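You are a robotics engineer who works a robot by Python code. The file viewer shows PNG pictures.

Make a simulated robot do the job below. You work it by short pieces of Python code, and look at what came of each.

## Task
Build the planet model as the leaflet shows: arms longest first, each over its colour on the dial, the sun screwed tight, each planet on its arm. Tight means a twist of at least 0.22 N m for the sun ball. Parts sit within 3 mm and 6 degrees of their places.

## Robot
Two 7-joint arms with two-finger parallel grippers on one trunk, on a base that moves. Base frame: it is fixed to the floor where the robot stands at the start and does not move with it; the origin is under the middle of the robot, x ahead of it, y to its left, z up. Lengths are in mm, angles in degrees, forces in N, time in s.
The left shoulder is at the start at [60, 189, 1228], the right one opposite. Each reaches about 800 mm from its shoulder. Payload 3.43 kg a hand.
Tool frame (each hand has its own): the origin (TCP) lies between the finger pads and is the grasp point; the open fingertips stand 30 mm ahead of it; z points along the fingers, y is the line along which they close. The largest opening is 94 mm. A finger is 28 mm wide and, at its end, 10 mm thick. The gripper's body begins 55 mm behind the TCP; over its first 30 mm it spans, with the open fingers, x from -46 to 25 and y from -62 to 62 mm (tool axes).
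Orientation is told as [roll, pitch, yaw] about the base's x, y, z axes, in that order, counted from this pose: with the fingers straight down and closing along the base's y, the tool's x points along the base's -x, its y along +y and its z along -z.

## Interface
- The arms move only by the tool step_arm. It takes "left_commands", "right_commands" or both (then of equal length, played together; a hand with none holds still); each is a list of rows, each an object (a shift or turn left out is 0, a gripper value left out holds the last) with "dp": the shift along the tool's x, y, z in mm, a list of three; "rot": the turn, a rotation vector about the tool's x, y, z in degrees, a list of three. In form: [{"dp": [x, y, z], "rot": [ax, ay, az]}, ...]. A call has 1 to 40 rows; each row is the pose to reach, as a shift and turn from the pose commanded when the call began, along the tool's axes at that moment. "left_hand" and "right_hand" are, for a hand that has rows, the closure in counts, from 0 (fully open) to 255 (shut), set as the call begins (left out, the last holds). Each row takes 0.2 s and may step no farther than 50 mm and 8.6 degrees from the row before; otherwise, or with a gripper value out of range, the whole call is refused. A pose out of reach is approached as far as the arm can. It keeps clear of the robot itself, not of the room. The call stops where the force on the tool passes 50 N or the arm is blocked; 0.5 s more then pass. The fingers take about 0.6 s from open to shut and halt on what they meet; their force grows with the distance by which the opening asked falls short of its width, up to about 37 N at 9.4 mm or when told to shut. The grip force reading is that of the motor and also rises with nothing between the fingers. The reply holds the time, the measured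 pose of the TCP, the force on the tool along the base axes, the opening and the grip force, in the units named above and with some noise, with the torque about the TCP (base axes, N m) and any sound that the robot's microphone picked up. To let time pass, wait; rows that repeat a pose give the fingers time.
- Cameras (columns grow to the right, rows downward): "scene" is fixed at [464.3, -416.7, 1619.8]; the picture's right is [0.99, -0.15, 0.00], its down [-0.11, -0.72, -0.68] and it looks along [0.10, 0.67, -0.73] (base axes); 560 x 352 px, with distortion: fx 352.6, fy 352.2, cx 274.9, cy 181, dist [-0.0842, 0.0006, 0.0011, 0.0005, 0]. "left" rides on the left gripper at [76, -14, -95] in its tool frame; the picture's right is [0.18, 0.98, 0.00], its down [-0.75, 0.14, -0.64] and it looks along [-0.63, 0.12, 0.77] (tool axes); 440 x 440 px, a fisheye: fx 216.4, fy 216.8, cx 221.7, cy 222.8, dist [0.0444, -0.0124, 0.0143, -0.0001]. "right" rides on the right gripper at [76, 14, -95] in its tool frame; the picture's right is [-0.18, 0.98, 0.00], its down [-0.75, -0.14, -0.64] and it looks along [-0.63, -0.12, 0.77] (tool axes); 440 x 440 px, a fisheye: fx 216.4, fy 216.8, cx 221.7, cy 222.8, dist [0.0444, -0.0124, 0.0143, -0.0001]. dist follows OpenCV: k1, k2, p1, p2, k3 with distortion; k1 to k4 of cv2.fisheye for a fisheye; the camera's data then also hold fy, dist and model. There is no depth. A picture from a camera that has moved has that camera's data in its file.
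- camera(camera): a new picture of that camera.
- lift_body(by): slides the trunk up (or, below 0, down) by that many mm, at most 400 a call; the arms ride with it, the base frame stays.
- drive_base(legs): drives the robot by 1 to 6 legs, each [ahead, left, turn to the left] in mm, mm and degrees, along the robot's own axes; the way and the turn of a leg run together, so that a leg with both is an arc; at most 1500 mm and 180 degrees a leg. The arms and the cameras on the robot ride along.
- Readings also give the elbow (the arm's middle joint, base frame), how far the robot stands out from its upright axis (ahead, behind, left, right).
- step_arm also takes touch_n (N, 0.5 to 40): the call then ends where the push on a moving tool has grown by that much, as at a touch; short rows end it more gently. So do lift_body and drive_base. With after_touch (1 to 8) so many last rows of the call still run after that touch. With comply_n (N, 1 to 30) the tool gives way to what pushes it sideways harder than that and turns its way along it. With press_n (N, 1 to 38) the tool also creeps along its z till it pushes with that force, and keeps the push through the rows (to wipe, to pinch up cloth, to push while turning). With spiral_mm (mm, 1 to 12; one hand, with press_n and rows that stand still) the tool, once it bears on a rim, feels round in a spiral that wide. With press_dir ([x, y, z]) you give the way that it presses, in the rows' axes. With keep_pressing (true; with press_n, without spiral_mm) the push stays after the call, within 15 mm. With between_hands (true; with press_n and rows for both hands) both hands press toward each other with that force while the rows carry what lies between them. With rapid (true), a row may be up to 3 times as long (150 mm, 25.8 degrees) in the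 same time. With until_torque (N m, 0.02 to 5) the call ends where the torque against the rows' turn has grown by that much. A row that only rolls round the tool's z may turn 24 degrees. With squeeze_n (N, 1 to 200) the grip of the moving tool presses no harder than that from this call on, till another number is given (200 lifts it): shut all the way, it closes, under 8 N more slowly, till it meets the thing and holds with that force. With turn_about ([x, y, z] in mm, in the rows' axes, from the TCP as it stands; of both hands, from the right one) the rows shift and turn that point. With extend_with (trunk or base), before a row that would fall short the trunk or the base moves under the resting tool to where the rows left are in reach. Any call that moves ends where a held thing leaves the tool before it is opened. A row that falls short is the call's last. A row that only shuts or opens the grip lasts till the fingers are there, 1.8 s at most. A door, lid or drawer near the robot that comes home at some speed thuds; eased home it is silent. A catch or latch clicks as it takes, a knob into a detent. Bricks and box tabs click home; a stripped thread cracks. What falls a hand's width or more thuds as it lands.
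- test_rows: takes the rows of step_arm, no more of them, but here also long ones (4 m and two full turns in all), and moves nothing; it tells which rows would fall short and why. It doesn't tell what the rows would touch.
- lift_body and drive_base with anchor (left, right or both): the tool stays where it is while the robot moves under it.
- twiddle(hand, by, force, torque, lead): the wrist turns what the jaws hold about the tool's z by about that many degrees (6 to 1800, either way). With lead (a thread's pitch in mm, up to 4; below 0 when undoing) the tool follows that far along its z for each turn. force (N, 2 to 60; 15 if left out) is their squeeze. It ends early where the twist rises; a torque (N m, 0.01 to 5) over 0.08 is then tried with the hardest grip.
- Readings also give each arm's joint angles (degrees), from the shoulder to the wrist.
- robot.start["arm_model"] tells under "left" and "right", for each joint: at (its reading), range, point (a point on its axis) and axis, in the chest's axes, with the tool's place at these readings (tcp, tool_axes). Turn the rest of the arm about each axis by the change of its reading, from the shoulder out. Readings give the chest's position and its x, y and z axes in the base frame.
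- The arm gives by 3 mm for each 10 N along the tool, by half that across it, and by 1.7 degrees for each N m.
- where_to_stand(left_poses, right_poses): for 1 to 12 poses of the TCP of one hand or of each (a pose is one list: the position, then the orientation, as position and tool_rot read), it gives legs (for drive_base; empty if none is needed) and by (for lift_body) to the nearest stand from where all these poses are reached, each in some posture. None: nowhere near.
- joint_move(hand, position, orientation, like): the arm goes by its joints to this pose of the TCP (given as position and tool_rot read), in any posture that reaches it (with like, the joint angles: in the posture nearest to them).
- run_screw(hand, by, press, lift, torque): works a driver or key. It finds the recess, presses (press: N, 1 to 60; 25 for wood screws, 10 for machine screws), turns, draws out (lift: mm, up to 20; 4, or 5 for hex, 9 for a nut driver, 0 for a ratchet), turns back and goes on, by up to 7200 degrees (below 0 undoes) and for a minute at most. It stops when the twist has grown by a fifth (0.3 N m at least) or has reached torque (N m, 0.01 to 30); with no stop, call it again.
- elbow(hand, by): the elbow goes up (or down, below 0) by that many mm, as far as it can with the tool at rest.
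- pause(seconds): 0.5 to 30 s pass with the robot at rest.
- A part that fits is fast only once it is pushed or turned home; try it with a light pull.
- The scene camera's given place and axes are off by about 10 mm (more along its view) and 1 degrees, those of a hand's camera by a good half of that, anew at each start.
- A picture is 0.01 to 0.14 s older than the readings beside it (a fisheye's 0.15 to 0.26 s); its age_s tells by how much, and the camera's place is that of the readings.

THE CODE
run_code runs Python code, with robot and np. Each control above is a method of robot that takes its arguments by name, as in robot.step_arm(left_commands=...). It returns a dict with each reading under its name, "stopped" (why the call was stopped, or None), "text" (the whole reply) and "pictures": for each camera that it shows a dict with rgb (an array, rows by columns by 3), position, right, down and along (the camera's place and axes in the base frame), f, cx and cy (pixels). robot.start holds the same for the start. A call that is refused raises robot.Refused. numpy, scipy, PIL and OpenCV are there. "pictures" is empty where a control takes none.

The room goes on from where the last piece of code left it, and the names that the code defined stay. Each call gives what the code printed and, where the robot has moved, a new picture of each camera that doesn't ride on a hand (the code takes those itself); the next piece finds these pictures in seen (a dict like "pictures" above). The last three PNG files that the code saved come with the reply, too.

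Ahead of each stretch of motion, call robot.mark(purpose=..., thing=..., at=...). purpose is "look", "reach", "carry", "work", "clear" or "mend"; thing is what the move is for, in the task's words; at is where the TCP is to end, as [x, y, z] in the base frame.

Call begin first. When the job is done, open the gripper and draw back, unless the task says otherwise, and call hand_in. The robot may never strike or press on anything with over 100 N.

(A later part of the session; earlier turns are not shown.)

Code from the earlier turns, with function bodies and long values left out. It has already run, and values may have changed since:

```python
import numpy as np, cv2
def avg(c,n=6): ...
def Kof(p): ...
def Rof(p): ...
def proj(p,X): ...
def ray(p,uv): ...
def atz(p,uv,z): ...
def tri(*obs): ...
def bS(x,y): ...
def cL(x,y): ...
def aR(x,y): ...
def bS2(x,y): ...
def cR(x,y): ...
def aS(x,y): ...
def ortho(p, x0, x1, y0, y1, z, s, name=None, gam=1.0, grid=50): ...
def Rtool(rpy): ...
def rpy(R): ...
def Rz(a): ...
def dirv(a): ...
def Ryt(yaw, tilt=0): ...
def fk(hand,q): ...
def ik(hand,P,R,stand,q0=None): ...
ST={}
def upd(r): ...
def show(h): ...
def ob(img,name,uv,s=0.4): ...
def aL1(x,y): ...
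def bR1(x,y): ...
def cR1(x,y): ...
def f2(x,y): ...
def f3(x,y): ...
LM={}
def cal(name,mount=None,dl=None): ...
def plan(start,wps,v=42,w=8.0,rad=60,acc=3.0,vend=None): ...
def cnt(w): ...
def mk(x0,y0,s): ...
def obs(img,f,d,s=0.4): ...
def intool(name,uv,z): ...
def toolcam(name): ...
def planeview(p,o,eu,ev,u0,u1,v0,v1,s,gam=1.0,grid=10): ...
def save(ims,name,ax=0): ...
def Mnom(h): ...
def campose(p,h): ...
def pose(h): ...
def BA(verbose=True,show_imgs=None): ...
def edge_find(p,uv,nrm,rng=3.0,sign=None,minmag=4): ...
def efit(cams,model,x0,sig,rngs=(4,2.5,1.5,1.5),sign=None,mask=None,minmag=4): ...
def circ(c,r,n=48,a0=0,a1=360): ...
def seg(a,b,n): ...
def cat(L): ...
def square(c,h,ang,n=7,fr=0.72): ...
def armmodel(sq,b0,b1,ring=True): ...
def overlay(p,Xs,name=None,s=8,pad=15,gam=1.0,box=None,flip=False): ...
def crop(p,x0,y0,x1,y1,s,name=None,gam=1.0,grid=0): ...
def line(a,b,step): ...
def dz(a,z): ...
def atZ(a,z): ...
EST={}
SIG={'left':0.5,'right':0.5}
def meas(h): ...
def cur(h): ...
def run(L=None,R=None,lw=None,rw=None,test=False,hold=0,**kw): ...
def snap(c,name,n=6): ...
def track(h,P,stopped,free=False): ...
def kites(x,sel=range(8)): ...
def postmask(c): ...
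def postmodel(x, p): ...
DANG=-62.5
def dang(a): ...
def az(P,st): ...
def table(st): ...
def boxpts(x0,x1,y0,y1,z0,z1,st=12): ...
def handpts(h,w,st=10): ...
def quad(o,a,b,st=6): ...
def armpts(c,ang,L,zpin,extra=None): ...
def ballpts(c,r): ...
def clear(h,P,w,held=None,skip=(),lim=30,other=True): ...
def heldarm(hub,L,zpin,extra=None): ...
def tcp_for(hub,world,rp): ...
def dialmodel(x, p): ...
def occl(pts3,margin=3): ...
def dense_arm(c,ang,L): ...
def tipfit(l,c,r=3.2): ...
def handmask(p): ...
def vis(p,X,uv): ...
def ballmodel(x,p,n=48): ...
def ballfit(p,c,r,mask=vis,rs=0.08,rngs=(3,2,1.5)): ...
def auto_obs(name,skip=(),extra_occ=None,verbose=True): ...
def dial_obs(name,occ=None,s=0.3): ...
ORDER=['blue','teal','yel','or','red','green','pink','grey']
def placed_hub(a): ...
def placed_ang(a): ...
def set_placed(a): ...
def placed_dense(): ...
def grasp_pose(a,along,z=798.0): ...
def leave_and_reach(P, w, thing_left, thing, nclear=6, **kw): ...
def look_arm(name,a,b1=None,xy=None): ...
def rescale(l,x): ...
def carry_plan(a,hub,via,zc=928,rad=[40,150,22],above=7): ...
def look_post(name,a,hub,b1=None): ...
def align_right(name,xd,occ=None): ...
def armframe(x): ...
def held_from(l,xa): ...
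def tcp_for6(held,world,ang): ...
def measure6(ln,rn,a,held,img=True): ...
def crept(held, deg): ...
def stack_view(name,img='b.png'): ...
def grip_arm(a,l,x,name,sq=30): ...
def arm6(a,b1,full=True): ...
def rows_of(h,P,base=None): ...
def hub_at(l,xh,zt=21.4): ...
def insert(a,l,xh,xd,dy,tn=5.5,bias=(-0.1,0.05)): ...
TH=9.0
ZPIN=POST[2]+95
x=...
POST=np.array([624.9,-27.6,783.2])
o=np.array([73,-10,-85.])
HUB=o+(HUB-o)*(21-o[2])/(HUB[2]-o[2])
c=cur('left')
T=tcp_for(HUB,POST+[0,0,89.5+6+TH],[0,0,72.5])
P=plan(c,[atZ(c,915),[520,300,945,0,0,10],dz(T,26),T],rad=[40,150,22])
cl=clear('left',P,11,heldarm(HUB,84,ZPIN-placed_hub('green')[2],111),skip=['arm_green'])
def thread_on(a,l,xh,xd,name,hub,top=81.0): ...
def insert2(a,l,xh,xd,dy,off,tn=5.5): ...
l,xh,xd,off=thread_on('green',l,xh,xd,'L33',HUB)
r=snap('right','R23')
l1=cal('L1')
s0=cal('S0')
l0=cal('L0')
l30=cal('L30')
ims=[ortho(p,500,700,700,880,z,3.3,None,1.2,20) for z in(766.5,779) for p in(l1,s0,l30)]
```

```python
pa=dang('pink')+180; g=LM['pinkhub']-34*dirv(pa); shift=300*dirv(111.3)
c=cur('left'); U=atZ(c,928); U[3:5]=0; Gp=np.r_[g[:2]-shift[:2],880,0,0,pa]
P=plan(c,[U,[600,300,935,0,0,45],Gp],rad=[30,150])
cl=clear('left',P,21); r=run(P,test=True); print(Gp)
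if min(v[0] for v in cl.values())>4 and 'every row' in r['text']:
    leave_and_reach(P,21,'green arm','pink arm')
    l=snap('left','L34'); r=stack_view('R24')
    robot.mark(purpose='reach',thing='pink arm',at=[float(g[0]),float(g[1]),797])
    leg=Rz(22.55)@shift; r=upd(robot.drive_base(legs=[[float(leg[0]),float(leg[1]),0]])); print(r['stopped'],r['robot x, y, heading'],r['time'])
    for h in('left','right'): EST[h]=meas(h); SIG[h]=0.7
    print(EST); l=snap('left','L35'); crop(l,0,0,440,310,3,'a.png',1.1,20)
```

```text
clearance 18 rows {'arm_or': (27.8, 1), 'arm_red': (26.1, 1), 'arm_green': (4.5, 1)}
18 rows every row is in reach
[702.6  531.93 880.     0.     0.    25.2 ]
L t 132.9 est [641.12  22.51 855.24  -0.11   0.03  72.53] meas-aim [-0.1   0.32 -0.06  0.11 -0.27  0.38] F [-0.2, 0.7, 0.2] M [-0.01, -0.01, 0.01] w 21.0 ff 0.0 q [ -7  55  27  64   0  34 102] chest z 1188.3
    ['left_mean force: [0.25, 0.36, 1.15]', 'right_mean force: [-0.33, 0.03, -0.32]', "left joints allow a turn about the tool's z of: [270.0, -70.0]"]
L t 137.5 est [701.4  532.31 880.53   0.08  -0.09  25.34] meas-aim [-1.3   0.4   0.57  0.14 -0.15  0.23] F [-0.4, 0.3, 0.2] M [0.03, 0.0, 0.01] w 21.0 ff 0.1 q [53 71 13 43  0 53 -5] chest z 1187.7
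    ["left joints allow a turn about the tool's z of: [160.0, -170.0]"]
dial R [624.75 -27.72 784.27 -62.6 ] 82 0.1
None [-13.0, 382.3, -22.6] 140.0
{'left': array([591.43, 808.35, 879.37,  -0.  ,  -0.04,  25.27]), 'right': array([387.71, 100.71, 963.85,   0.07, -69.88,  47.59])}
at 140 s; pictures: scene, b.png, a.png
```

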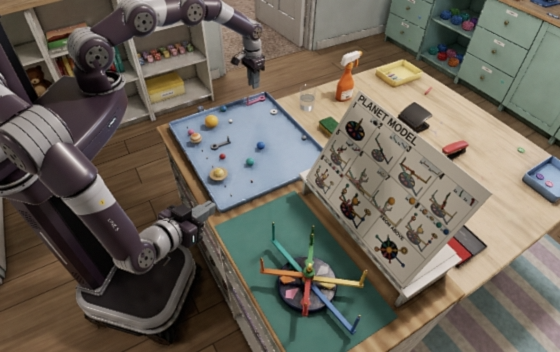

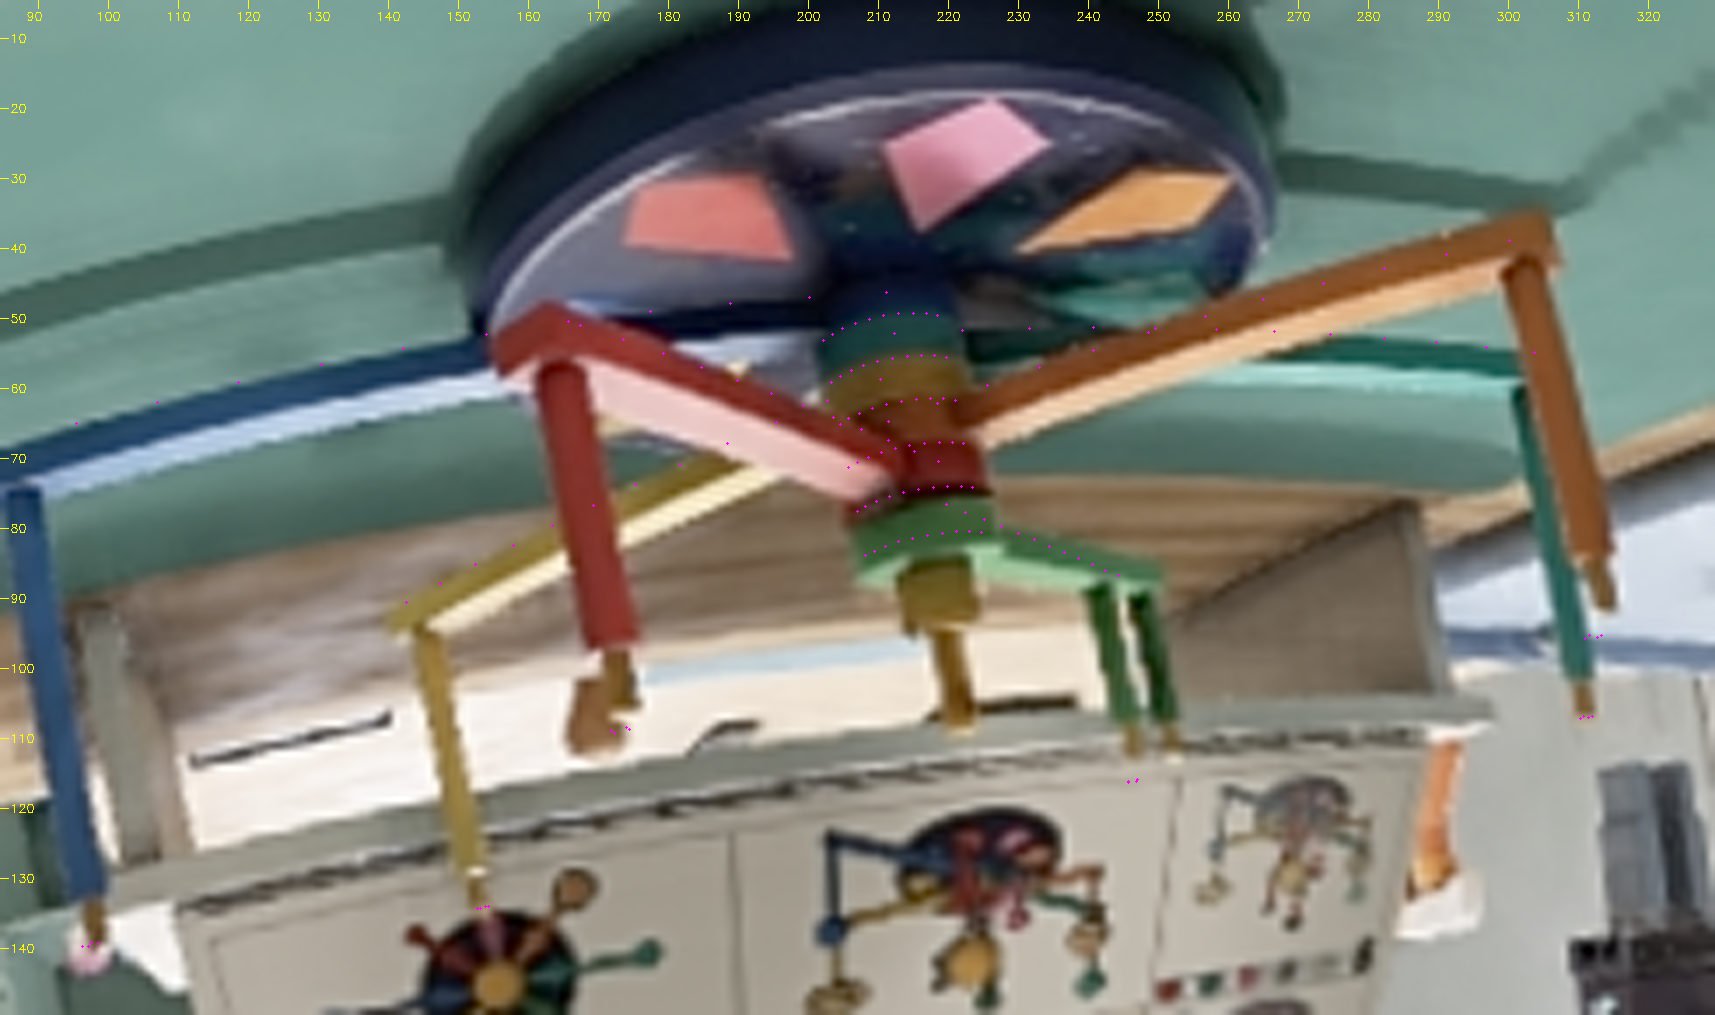

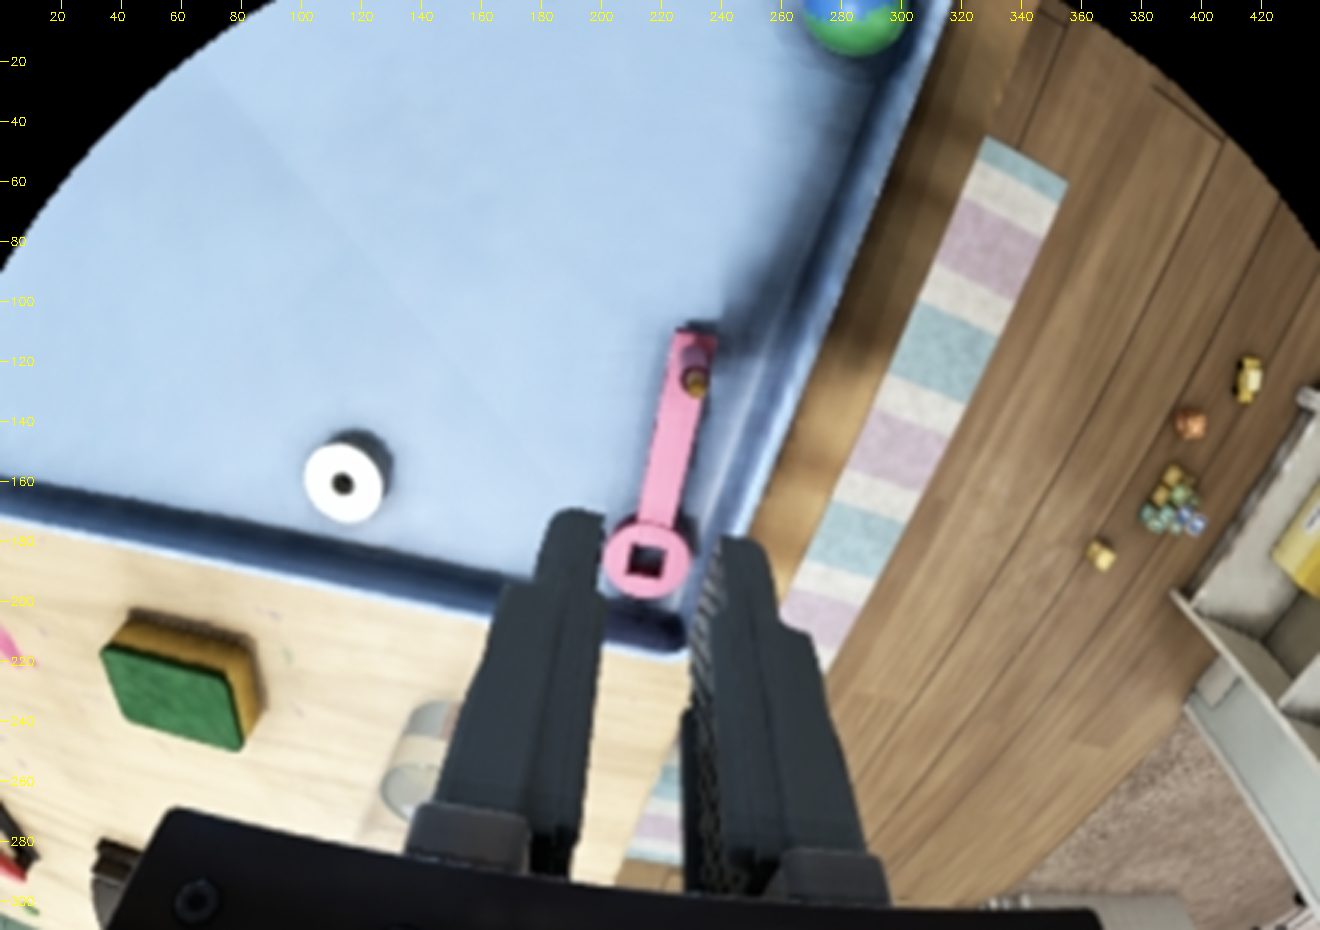

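```python
def pinkmodel(x,p):
    c=x[:3]; d=dirv(x[3]); e=dirv(x[3]+90); L=[square(c,x[5],x[3]),circ(c,x[4],18,x[3]+100,x[3]+260)]
    for s in(1,-1): L.append(seg(c+18*d+s*x[6]*e+[0,0,-1.5],c+58*d+s*x[6]*e+[0,0,-1.5],12))
    return cat(L)
x,inf=efit(l,pinkmodel,np.r_[LM['pinkhub'],dang('pink'),14.2,6.1,5.8],[4,4,0,2,.4,.3,.4],rngs=(5,3,1.5,1.5),mask=vis); print(x,inf['mad'],inf['inl'],l['Rt'].T@(x[:3]-l['tcp']))
d=dirv(x[3]); e=dirv(x[3]+90)
ims=[planeview(l,np.r_[x[:2],z],-e,-d,-40,45,-85,35,7,1.0) for z in(766.6,775.6,782)]
save(ims,'a.png',1)
```

```text
[ 624.72  829.07  775.62 -155.01   14.61    5.91    5.75] 0.09 0.98 [-38.87   4.53 103.79]
at 140 s; pictures: a.png
```

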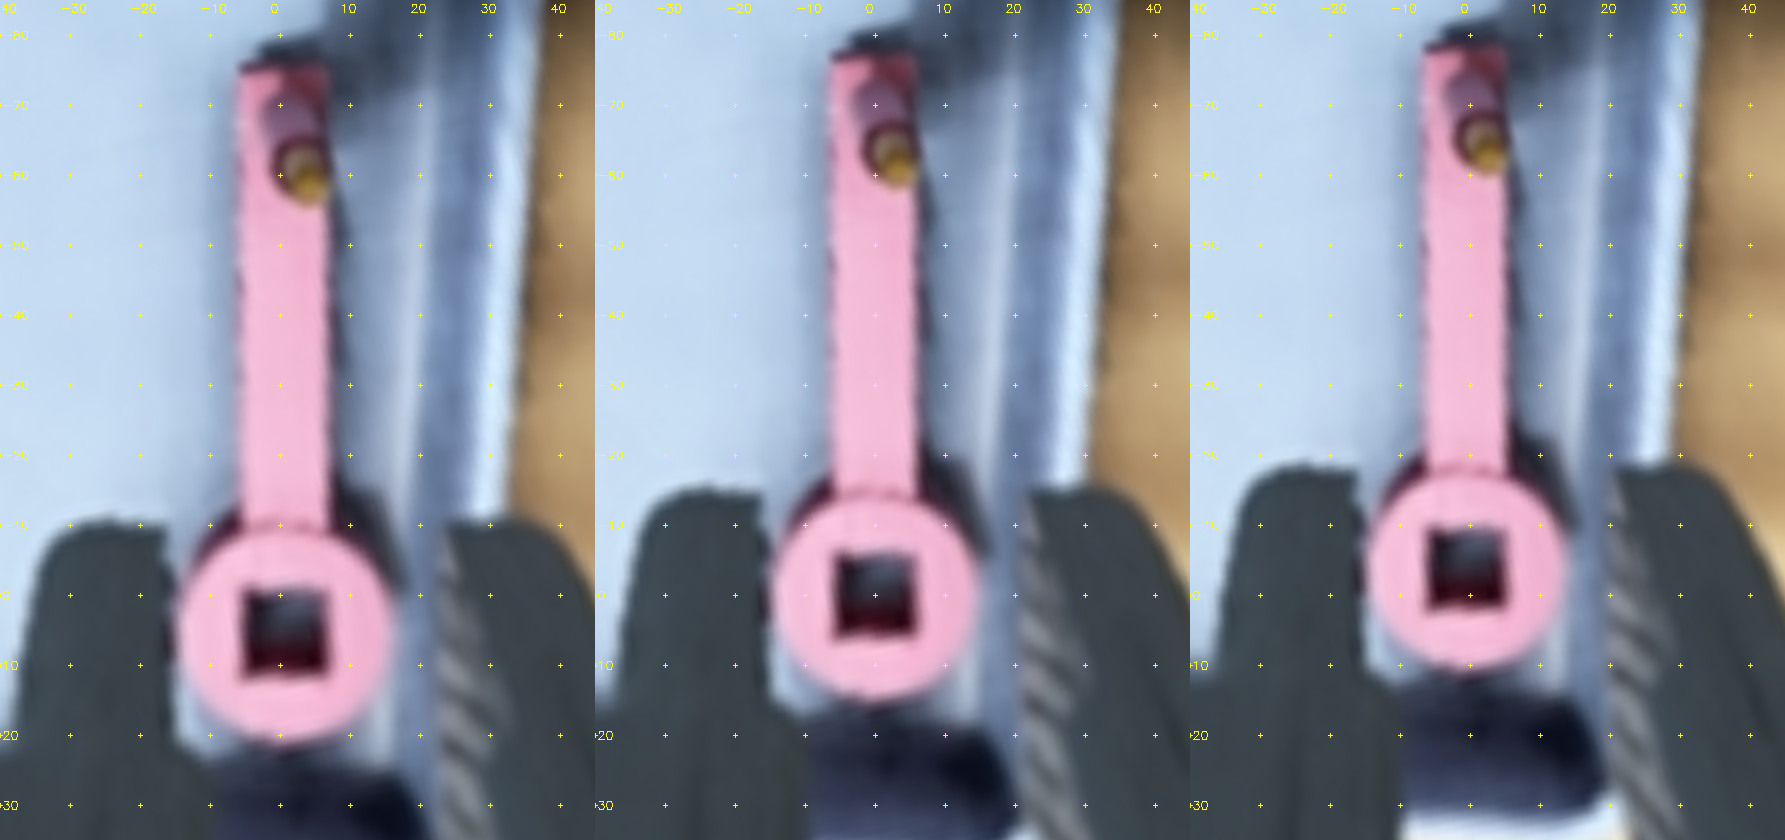

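```python
pa=x[3]+180; g=x[:3]+33*d+1.7*e
G=np.array([g[0],g[1],806,0,0,pa]); c=cur('left')
run(plan(c,[atZ(G,850),G],v=30,rad=20,acc=2),lw=19)
l=snap('left','L36')
def pinkmodel2(x,p):
    c=x[:3]; d=dirv(x[3]); e=dirv(x[3]+90); L=[square(c,x[5],x[3])]
    for s in(1,-1): L.append(seg(c+35*d+s*x[6]*e+[0,0,-1.5],c+60*d+s*x[6]*e+[0,0,-1.5],10))
    return cat(L)
x2,inf=efit(l,pinkmodel2,x,[3,3,0,0.5,0,.2,.3],rngs=(5,3,1.5,1.5),mask=vis); print(x2,inf['n'],inf['mad'],inf['inl'],l['Rt'].T@(x2[:3]-l['tcp']))
overlay(l,pinkmodel2(x2,l)[0],'a.png',5,box=(140,70,310,300));
```

```text
L t 141.4 est [595.25 812.89 806.4    0.05   0.06  25.15] meas-aim [-0.49 -1.27  0.72  0.09  0.1   0.27] F [-0.5, 0.0, -1.0] M [0.02, -0.02, -0.01] w 19.1 ff 0.1 q [53 90  3 33  0 54 -5] chest z 1184.9
    ["left joints allow a turn about the tool's z of: [160.0, -170.0]"]
[ 625.25  828.6   775.62 -155.18   14.61    5.94    6.79] 38 0.14 0.97 [-33.86   1.45  30.75]
at 141 s; pictures: scene, a.png
```

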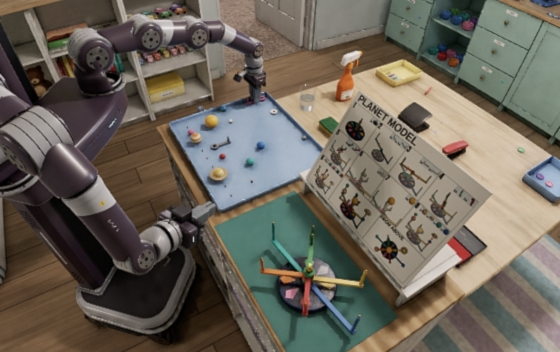

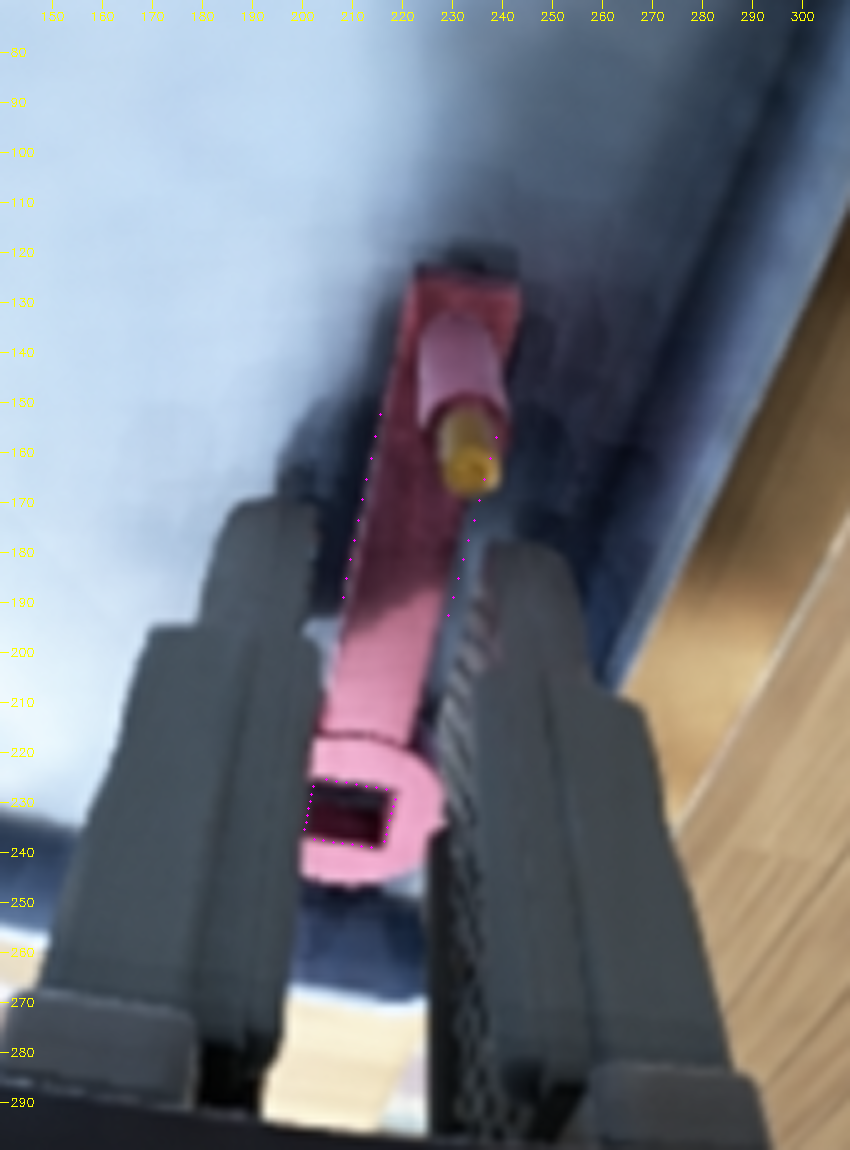

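```python
c=cur('left'); A=c.copy(); A[:3]+=0.3*e
r=run([dz(A,-2),dz(A,-5)]+line(dz(A,-5),dz(A,-14),1.5),touch_n=2)
l=snap('left','L37'); zt=l['tcp'][2]-20.8
def riser_model(L,H):
    def m(x,p):
        c=x[:3]; d=dirv(x[3]); e=dirv(x[3]+90); q=c+L*d; w=p['position']-q; w[2]=0; w/=np.linalg.norm(w); s=np.array([-w[1],w[0],0])
        S=[seg(c+(L+x[4])*d-4*e+[0,0,-1.5],c+(L+x[4])*d+4*e+[0,0,-1.5],8)]+[seg(c+(L-18)*d+sg*5.8*e+[0,0,-1.5],c+(L+2)*d+sg*5.8*e+[0,0,-1.5],8) for sg in(-1,)]
        return cat(S)
    return m
x3,inf=efit(l,lambda x,p:square(x[:3],x[5],x[3]),np.r_[x2[:2],zt,x2[3:]],[3,3,0,0,0,.2,0],rngs=(4,3,1.5,1.5)); print(x3,inf['n'],inf['mad'],inf['inl'],l['Rt'].T@(x3[:3]-l['tcp']))
c1=overlay(l,square(x3[:3],x3[5],x3[3])[0],None,6,box=(170,110,280,290))
if r['stopped'] and abs(EST['left'][2]-796.3)<2:
    run([cur('left')],lw=0,squeeze_n=30)
    l38=snap('left','L38'); save([c1,crop(l38,170,110,280,290,6,None,1,10)],'a.png',1)
```

```text
L t 143.4 est [595.66 812.62 796.93   0.07   0.05  25.19] meas-aim [ 0.72  0.02  4.52  0.03 -0.02  0.09] F [-0.3, 0.7, 1.8] M [0.03, -0.01, -0.02] w 18.9 ff 0.0 q [53 94  1 30  0 56 -5] chest z 1185.1
    ["left joints allow a turn about the tool's z of: [160.0, -170.0]", "stopped in row 8 (left hand): the force on the tool changed by as much as was asked; the commanded pose now lies on the row's line, as far along as the tool got"]
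[ 624.86  827.89  776.13 -155.18   14.61    5.87    6.79] 28 0.1 0.93 [-32.94   1.36  20.77]
L t 144.3 est [595.78 812.62 796.97   0.07   0.07  25.19] meas-aim [0.43 0.01 0.17 0.02 0.07 0.03] F [-1.2, 0.5, 1.2] M [0.01, -0.05, -0.01] w 10.9 ff 24.8 q [53 94  1 30  0 56 -5] chest z 1185.1
    ['left_mean force: [-0.18, 0.04, 1.61]', 'right_mean force: [-0.09, -0.02, -0.15]', "left joints allow a turn about the tool's z of: [160.0, -170.0]"]
at 144 s; pictures: scene, a.png
```

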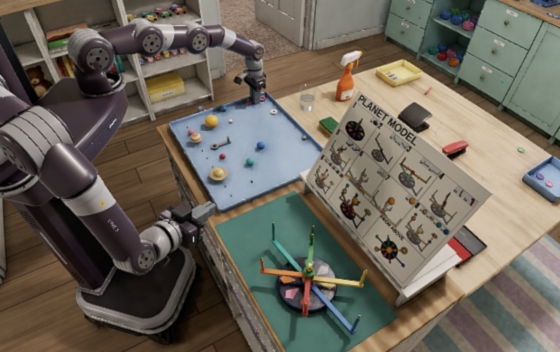

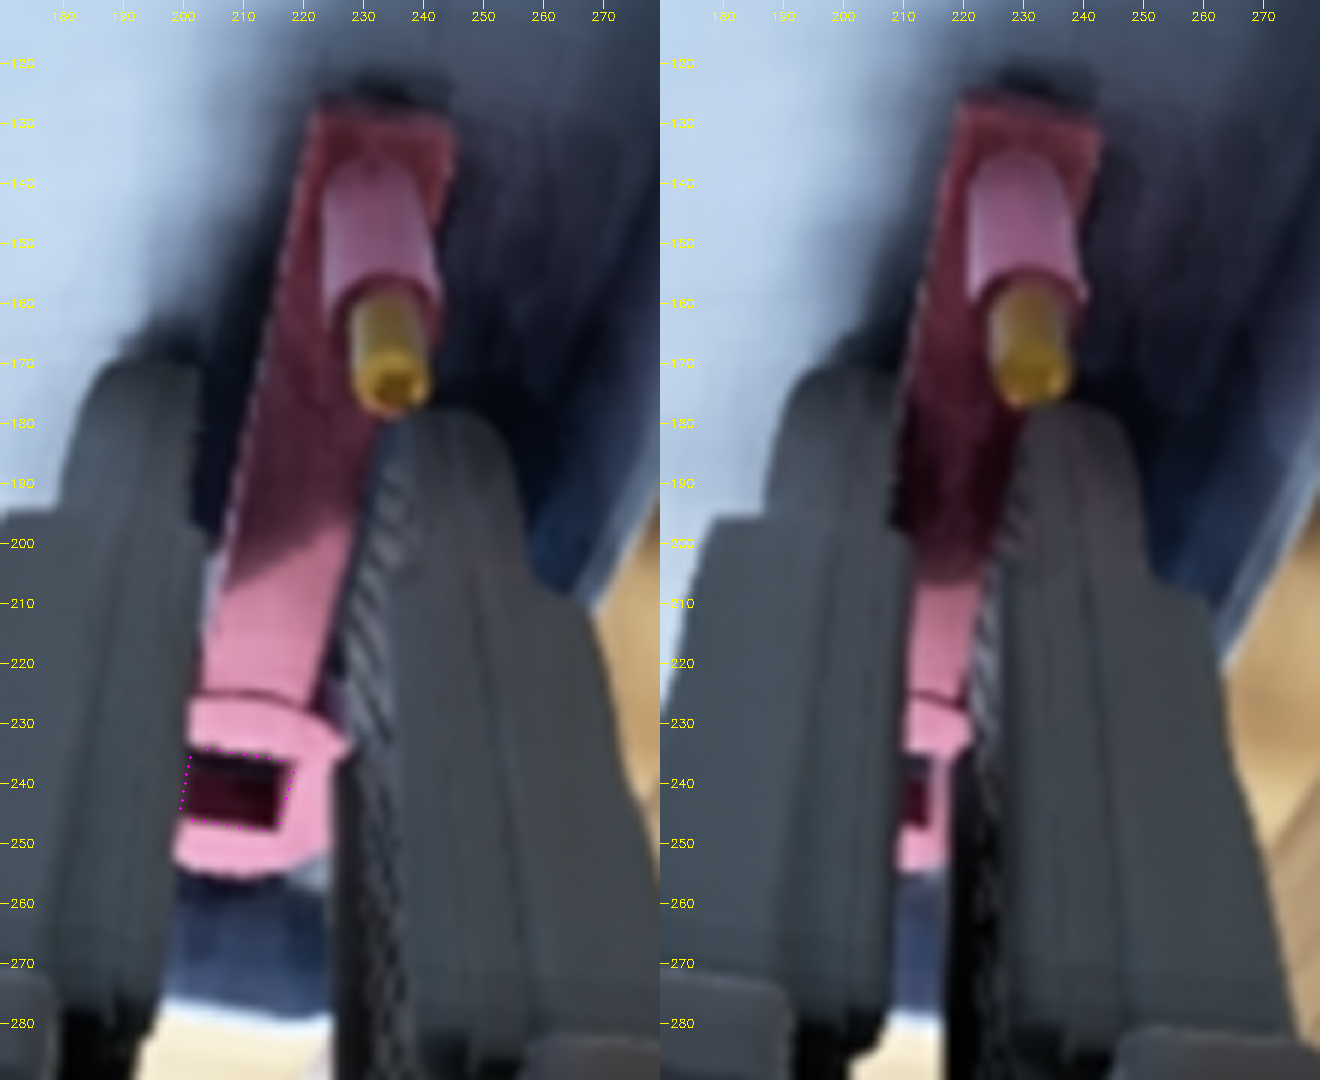

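```python
t38=toolcam('L38'); t37=toolcam('L37')
def tool_at(tc,uv,z): d_=ray(tc,uv); return tc['position']+d_*(z-tc['position'][2])/d_[2]
f=mk(170,110,6); print('bar end',tool_at(t38,f(1030-660,112),22.3),tool_at(t37,f(385,118),22.3),'pin',tool_at(t38,f(1030-660,380),20.8-31.5),'hole',tool_at(t38,f(930-660,790),20.8))
print('L35 end',(atz(cal('L35'),proj(cal('L35'),x[:3]+77*d)[0],774.1)-x[:3])@d, 'pin',(atz(cal('L35'),proj(cal('L35'),x[:3]+61.3*d-3.3*e)[0],775.6+31.5)-x[:3])@d)
HUB=np.array([-32.9,0.0,20.8])
T=tcp_for(HUB,POST+[0,0,89.5+6+TH],[0,0,27.5]); print(T)
c=cur('left'); Tp=dz(T,22); Tp[:2]+=shift[:2]
P=plan(c,[atZ(c,900),Tp],rad=[45]); hp=HUB+armpts(np.zeros(3),180,68,32)*[-1,1,-1]
cl=clear('left',P,11,hp,skip=['arm_pink']); r=run(P,test=True)
if min([v[0] for v in cl.values()]+[99])>8 and 'every row' in r['text']:
    robot.mark(purpose='carry',thing='pink arm',at=[float(T[0]),float(T[1]),867])
    run(P); l=snap('left','L39'); crop(l,170,110,280,290,5,'a.png',1,10)
```

```text
bar end [44.47 -0.25 22.3 ] [44.23  1.06 22.3 ] pin [ 36.36   0.37 -10.7 ] hole [-32.08   5.25  20.8 ]
L35 end 76.7202426256984 pin 69.73762682611083
[595.72 -42.79 908.5    0.     0.    27.5 ]
clearance 20 rows {}
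20 rows every row is in reach
L t 149.3 est [484.57 236.93 929.58   0.13  -0.11  27.38] meas-aim [-2.34  0.23 -0.99  0.22 -0.19 -0.2 ] F [-0.7, -0.7, 1.1] M [0.01, -0.02, -0.01] w 10.8 ff 24.8 q [-16  46  22  73   0  39  66] chest z 1184.9
    ["left joints allow a turn about the tool's z of: [230.0, -100.0]"]
at 149 s; pictures: scene, a.png
```

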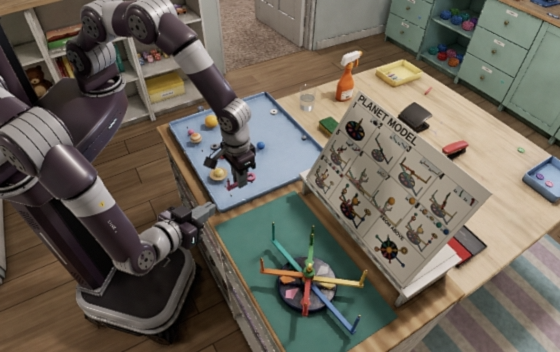

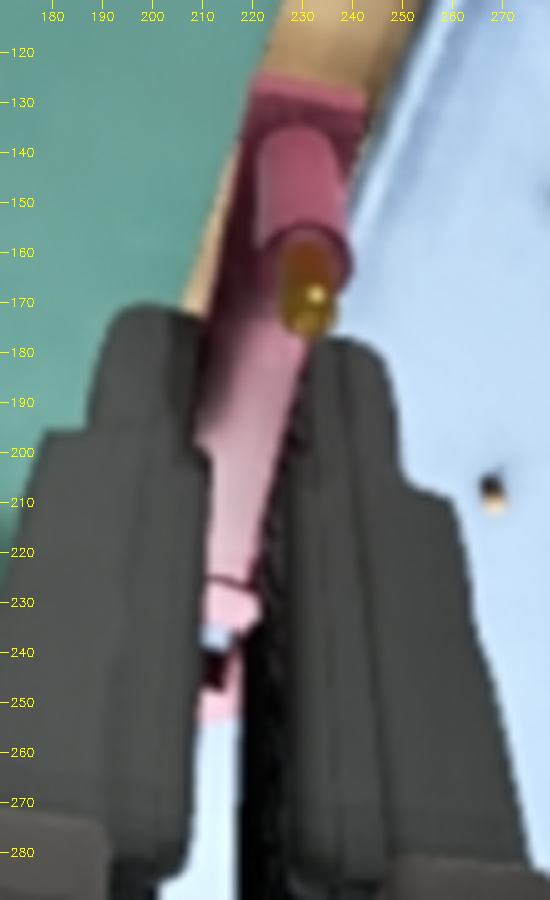

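```python
HUB=np.array([-32.5,0.0,20.8])
leg=Rz(22.6)@np.array([110.5,-279,0]); r=upd(robot.drive_base(legs=[[float(leg[0]),float(leg[1]),0]])); print(r['stopped'],r['robot x, y, heading'],r['time'])
for h in('left','right'): EST[h]=meas(h); SIG[h]=0.7
print(EST)
def dial_in(name,occ=None,free_z=2):
    l=cal(name); oc=np.vstack(placed_dense()+([occ] if occ is not None else [])); pm=postmask(POST)
    xd,inf=efit(l,dialmodel,np.r_[POST,DANG,28.36,72.54,59.15,13.93,0,0],[4,4,free_z,2,0,0,0,0,0,0],mask=lambda p,X,uv:occl(oc)(p,X,uv)&vis(p,X,uv)&pm(p,X,uv),rngs=(5,3,1.5,1.5)); print('dial',name,xd[:4],inf['n'],inf['mad'],inf['inl']); return xd,inf
l=snap('left','L40'); hw=l['tcp']+l['Rt']@HUB
xd,inf=dial_in('L40',dense_arm(hw,207.5,70)); print('hub',hw,'offset',xd[:2]-hw[:2],hw[2]-xd[2])
overlay(l,np.vstack([dialmodel(xd,l)[0][inf['data'][0][2]],circ(xd[:3]+[0,0,89.5],3.1,10)[0]]),'a.png',4,gam=0.9,box=(60,20,400,300))
r=snap('right','R25'); crop(r,130,10,370,220,5,'c.png',0.7,10);
```

```text
None [99.8, 106.0, -22.1] 151.4
{'left': array([596.67, -34.14, 929.87,   0.13,  -0.19,  27.51]), 'right': array([ 500.07, -173.26,  964.73,    0.02,  -69.94,   47.87])}
dial L40 [622.03 -27.07 785.02 -62.24] 60 0.1 0.92
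hub [625.53 -19.06 909.17] offset [-3.5  -8.01] 124.15299216544429
at 151 s; pictures: scene, a.png, c.png
```

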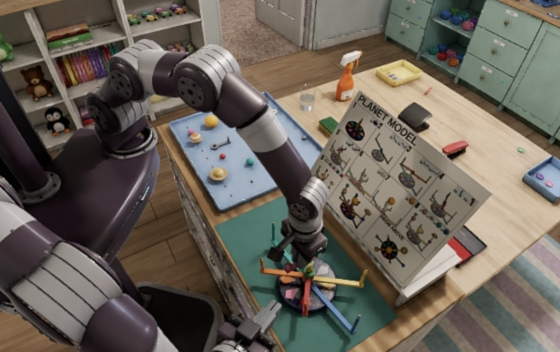

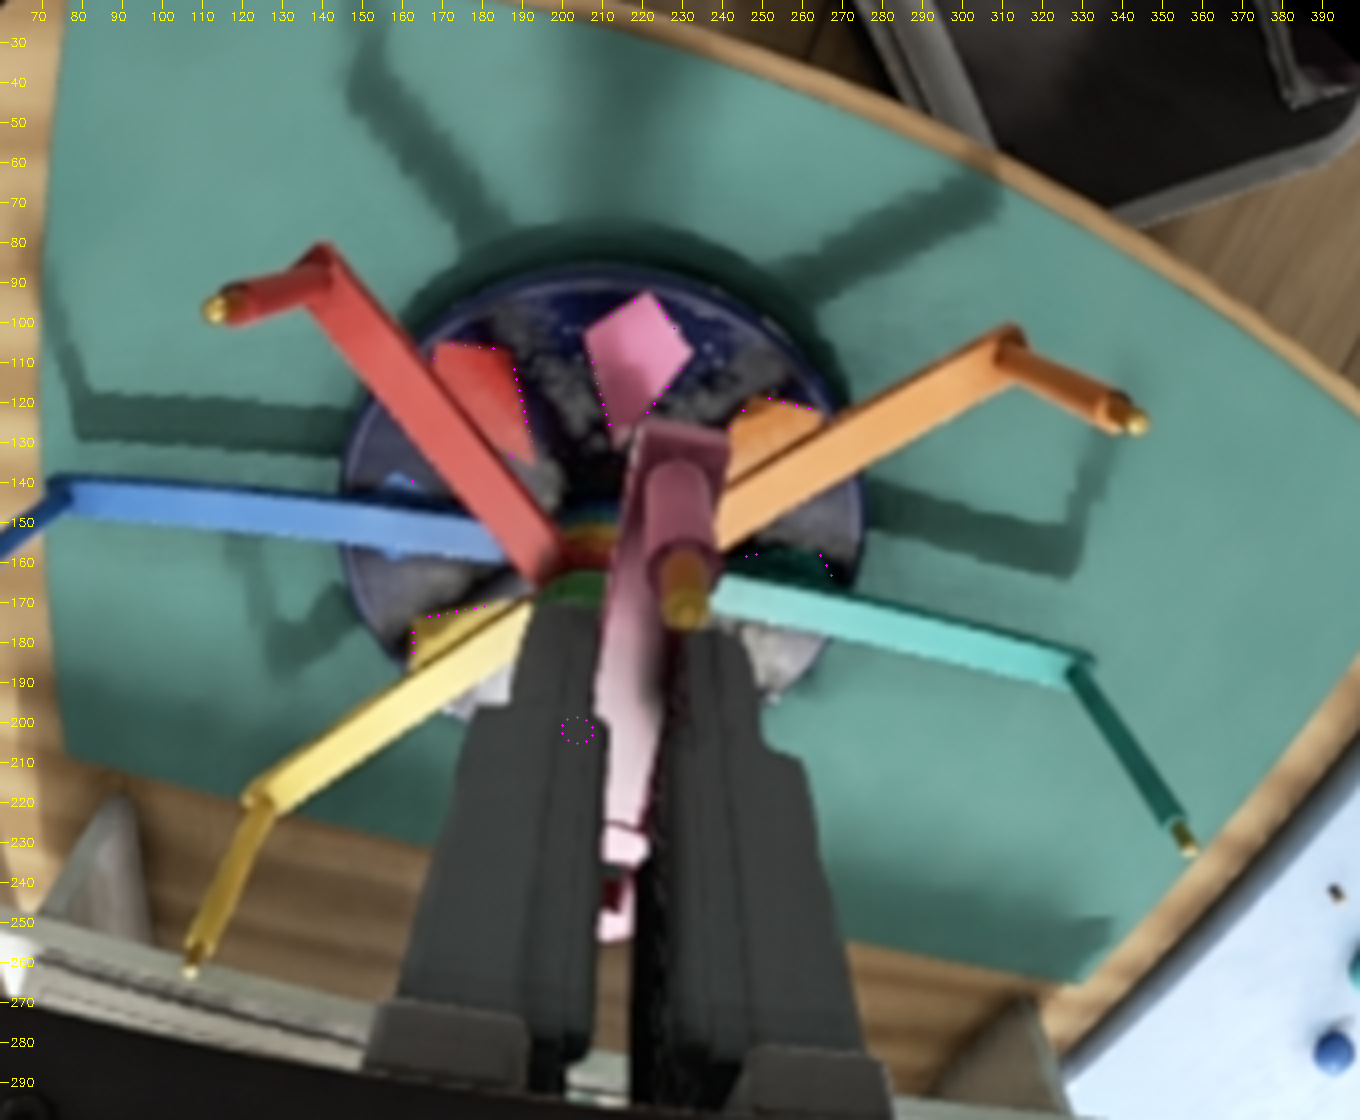

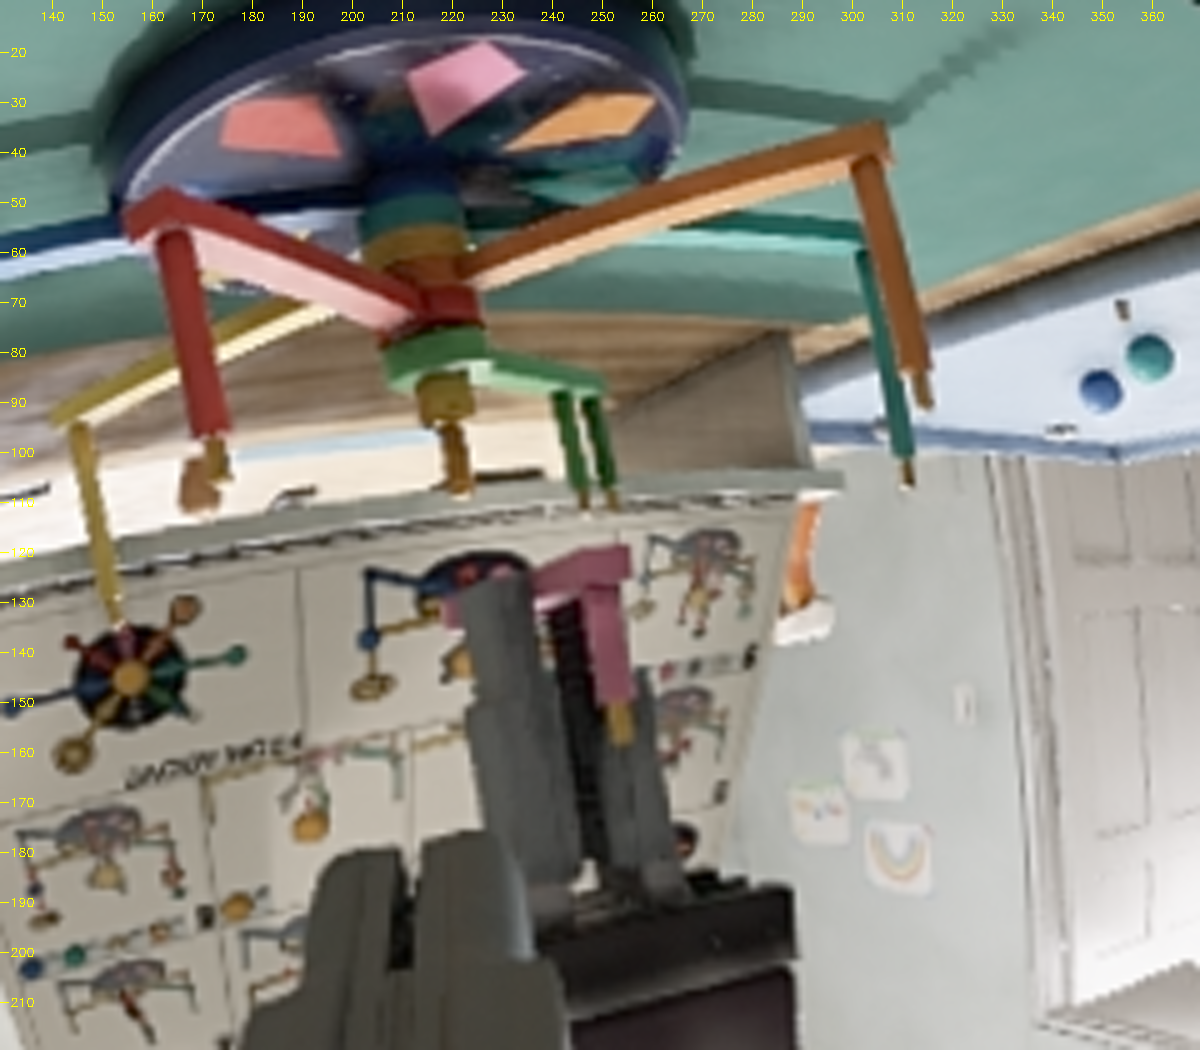

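```python
xd,inf=dial_in('L40',dense_arm(hw,207.5,70),free_z=0.15); print('offset',xd[:2]-hw[:2],hw[2]-xd[2])
c=cur('left'); A=tcp_for(HUB,np.r_[xd[:2]+[0,-0.3],xd[2]+106],[0,0,xd[3]+90+0.25]); B=dz(A,-24); print(A-c)
run(plan(c,[A,B],v=7,rad=5,acc=1),touch_n=4)
l=snap('left','L41'); hw=l['tcp']+l['Rt']@HUB
for fz in(0.15,2):
    xd,inf=dial_in('L41',dense_arm(hw,207.5,70),free_z=fz); print('hub',hw,'offset',xd[:2]-hw[:2],'tool',l['Rt'].T@np.r_[xd[:2]-hw[:2],0],hw[2]-xd[2])
overlay(l,np.vstack([dialmodel(xd,l)[0][inf['data'][0][2]],circ(xd[:3]+[0,0,89.5],3.1,10)[0],circ(xd[:3]+[0,0,54],14.2,20,120,300)[0]]),'a.png',5,gam=0.9,box=(110,50,330,290))
snap('right','R26'); r=align_right('R26',xd,handpts('left',11,4)@l['Rt'].T+l['tcp'])
overlay(r,np.vstack([circ(hw,14.2,24)[0],circ(hw-[0,0,9],14.2,24)[0],circ(hw+69.5*dirv(EST['left'][5]+180)+[0,0,31.5],2,8)[0],circ(xd[:3]+[0,0,54],14.2,24)[0]]),'c.png',12,gam=0.7,box=(190,60,280,150));
```

```text
dial L40 [622.07 -27.05 784.85 -62.24] 60 0.12 0.92
offset [-3.46 -7.99] 124.31919427342314
[ -3.29  -8.47 -18.21  -0.13   0.19   0.5 ]
L t 153.8 est [594.25 -43.24 887.1    0.04   0.06  28.02] meas-aim [ 1.65 -1.18 -1.04  0.06  0.1   0.01] F [-0.1, -0.7, -0.5] M [0.0, 0.0, -0.02] w 10.8 ff 24.2 q [-17  52  23  70   0  36  67] chest z 1184.5
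    ["left joints allow a turn about the tool's z of: [240.0, -100.0]"]
dial L41 [622.56 -29.21 783.28 -62.55] 61 0.12 0.9
hub [622.91 -27.97 866.27] offset [-0.35 -1.24] tool [ 0.89 -0.93  0.  ] 82.98571881028477
dial L41 [622.49 -29.26 783.61 -62.56] 60 0.1 0.93
hub [622.91 -27.97 866.27] offset [-0.42 -1.29] tool [ 0.98 -0.94  0.  ] 82.66188864575497
dial R [623.56 -25.66 784.1  -62.33] 82 0.11
at 154 s; pictures: scene, a.png, c.png
```

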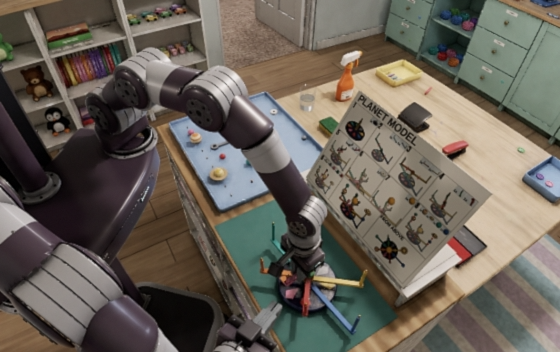

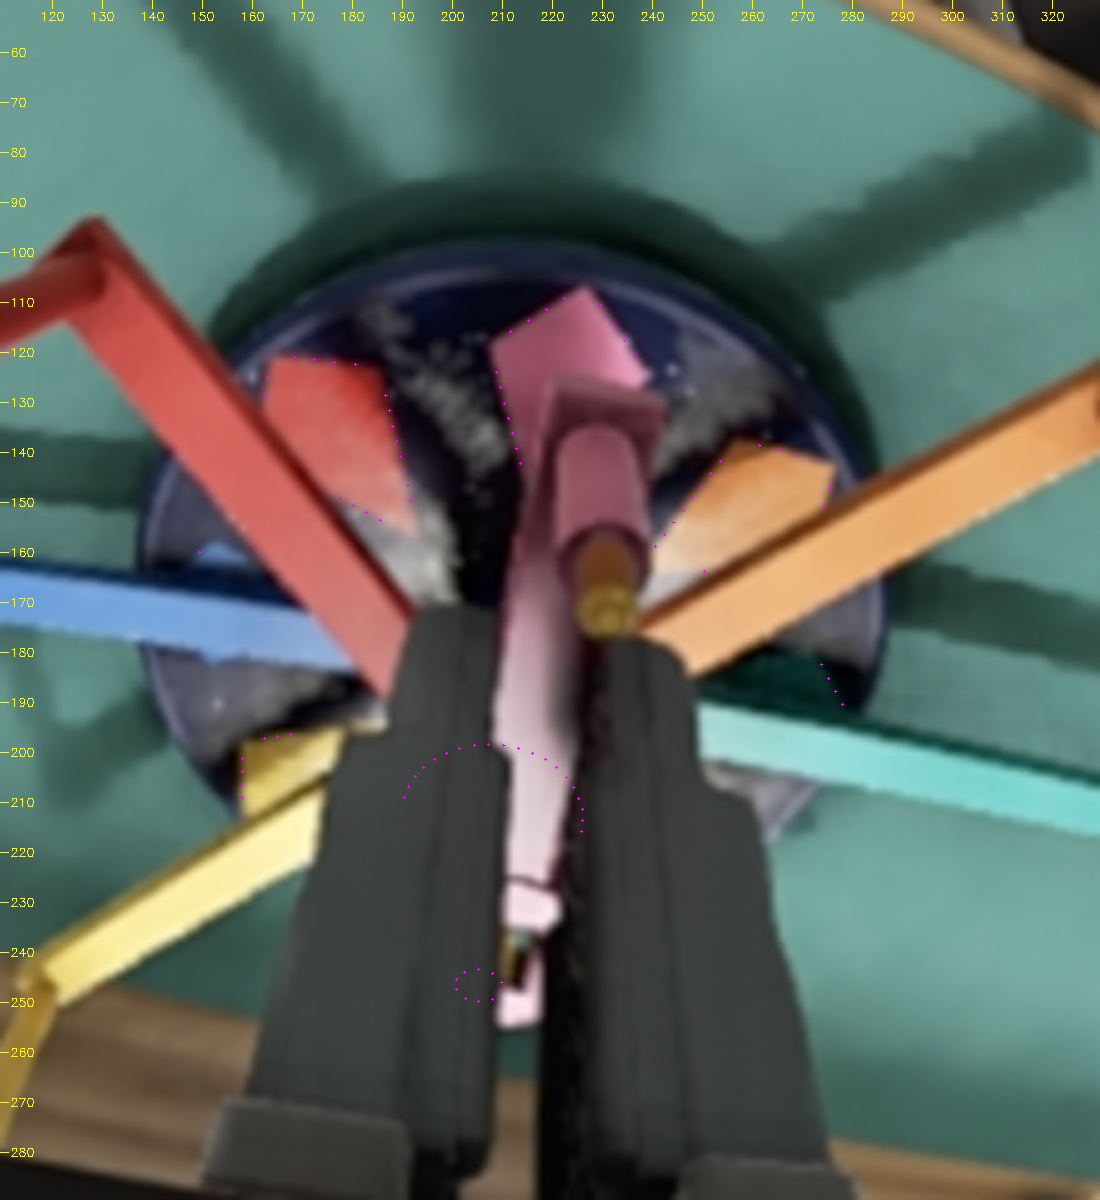

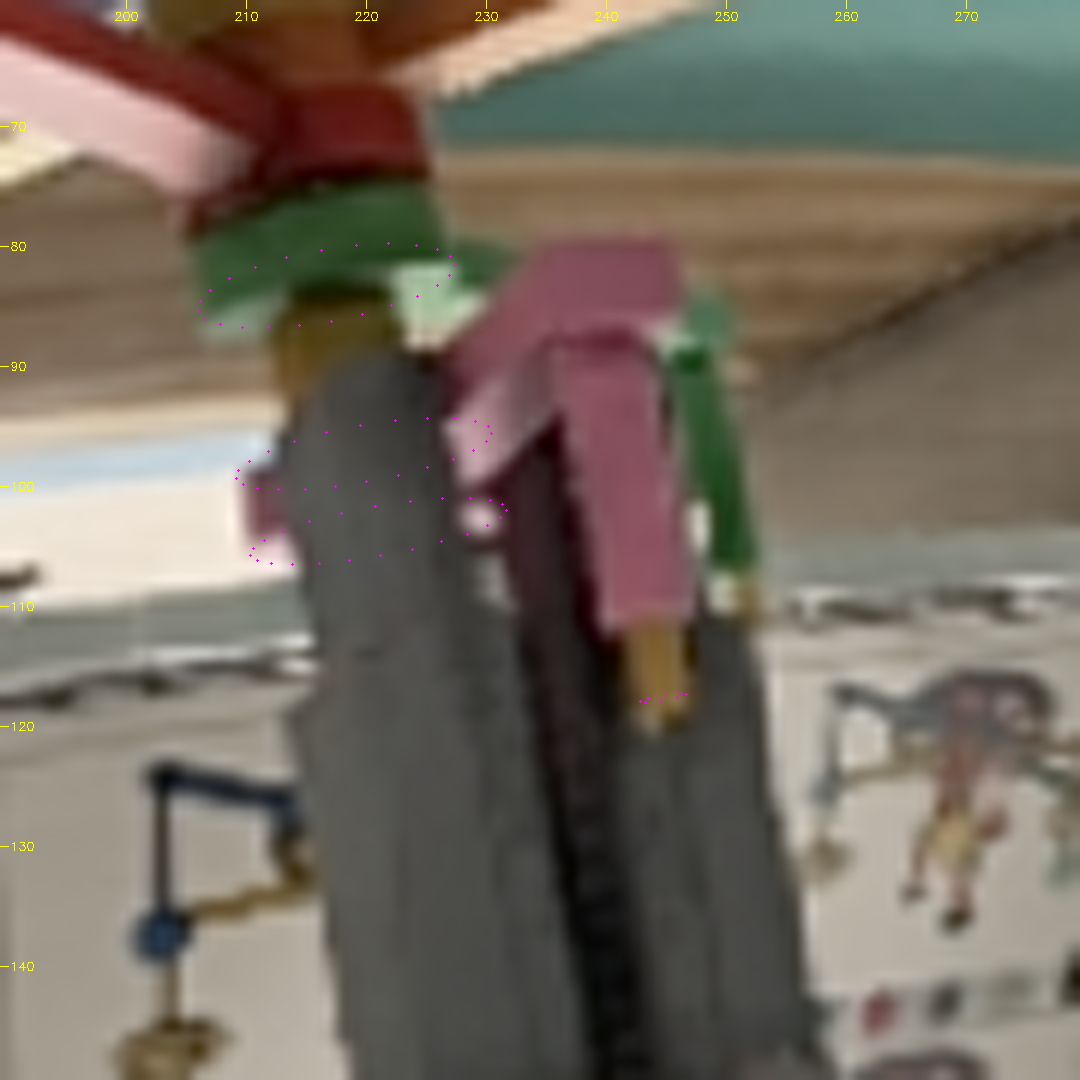

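```python
xh=np.r_[hw,0,0,0,0,0]
rest=insert2('pink',l,xh,xd,0,np.array([-0.25,-1.4]))
l=snap('left','L42'); hw=l['tcp']+l['Rt']@HUB
xd,inf=dial_in('L42',dense_arm(hw,207.5,70),free_z=0.3); print('hub',hw,'offset',xd[:2]-hw[:2],hw[2]-xd[2])
r=snap('right','R27'); crop(r,150,10,340,160,7,'c.png',0.7,10);
```

```text
corr [-0.25 -1.4   0.    0.    0.    0.  ] drop 19.66188864575497
L t 155.5 est [593.61 -44.86 882.75   0.04   0.09  28.  ] meas-aim [-1.03 -0.59 18.31  0.01  0.06 -0.04] F [-0.1, 0.0, -0.8] M [-0.01, -0.02, 0.01] w 10.8 ff 25.0 q [-17  52  23  70   0  35  67] chest z 1184.4
    ["left joints allow a turn about the tool's z of: [240.0, -100.0]", "stopped in row 6 (left hand): the force on the tool changed by as much as was asked; the commanded pose now lies on the row's line, as far along as the tool got"]
went down 4.350355593887798 of 19.66188864575497
dial L42 [622.46 -28.96 784.27 -62.57] 58 0.15 0.91
hub [622.27 -29.6  861.91] offset [0.2  0.64] 77.63249900423546
at 156 s; pictures: scene, c.png
```

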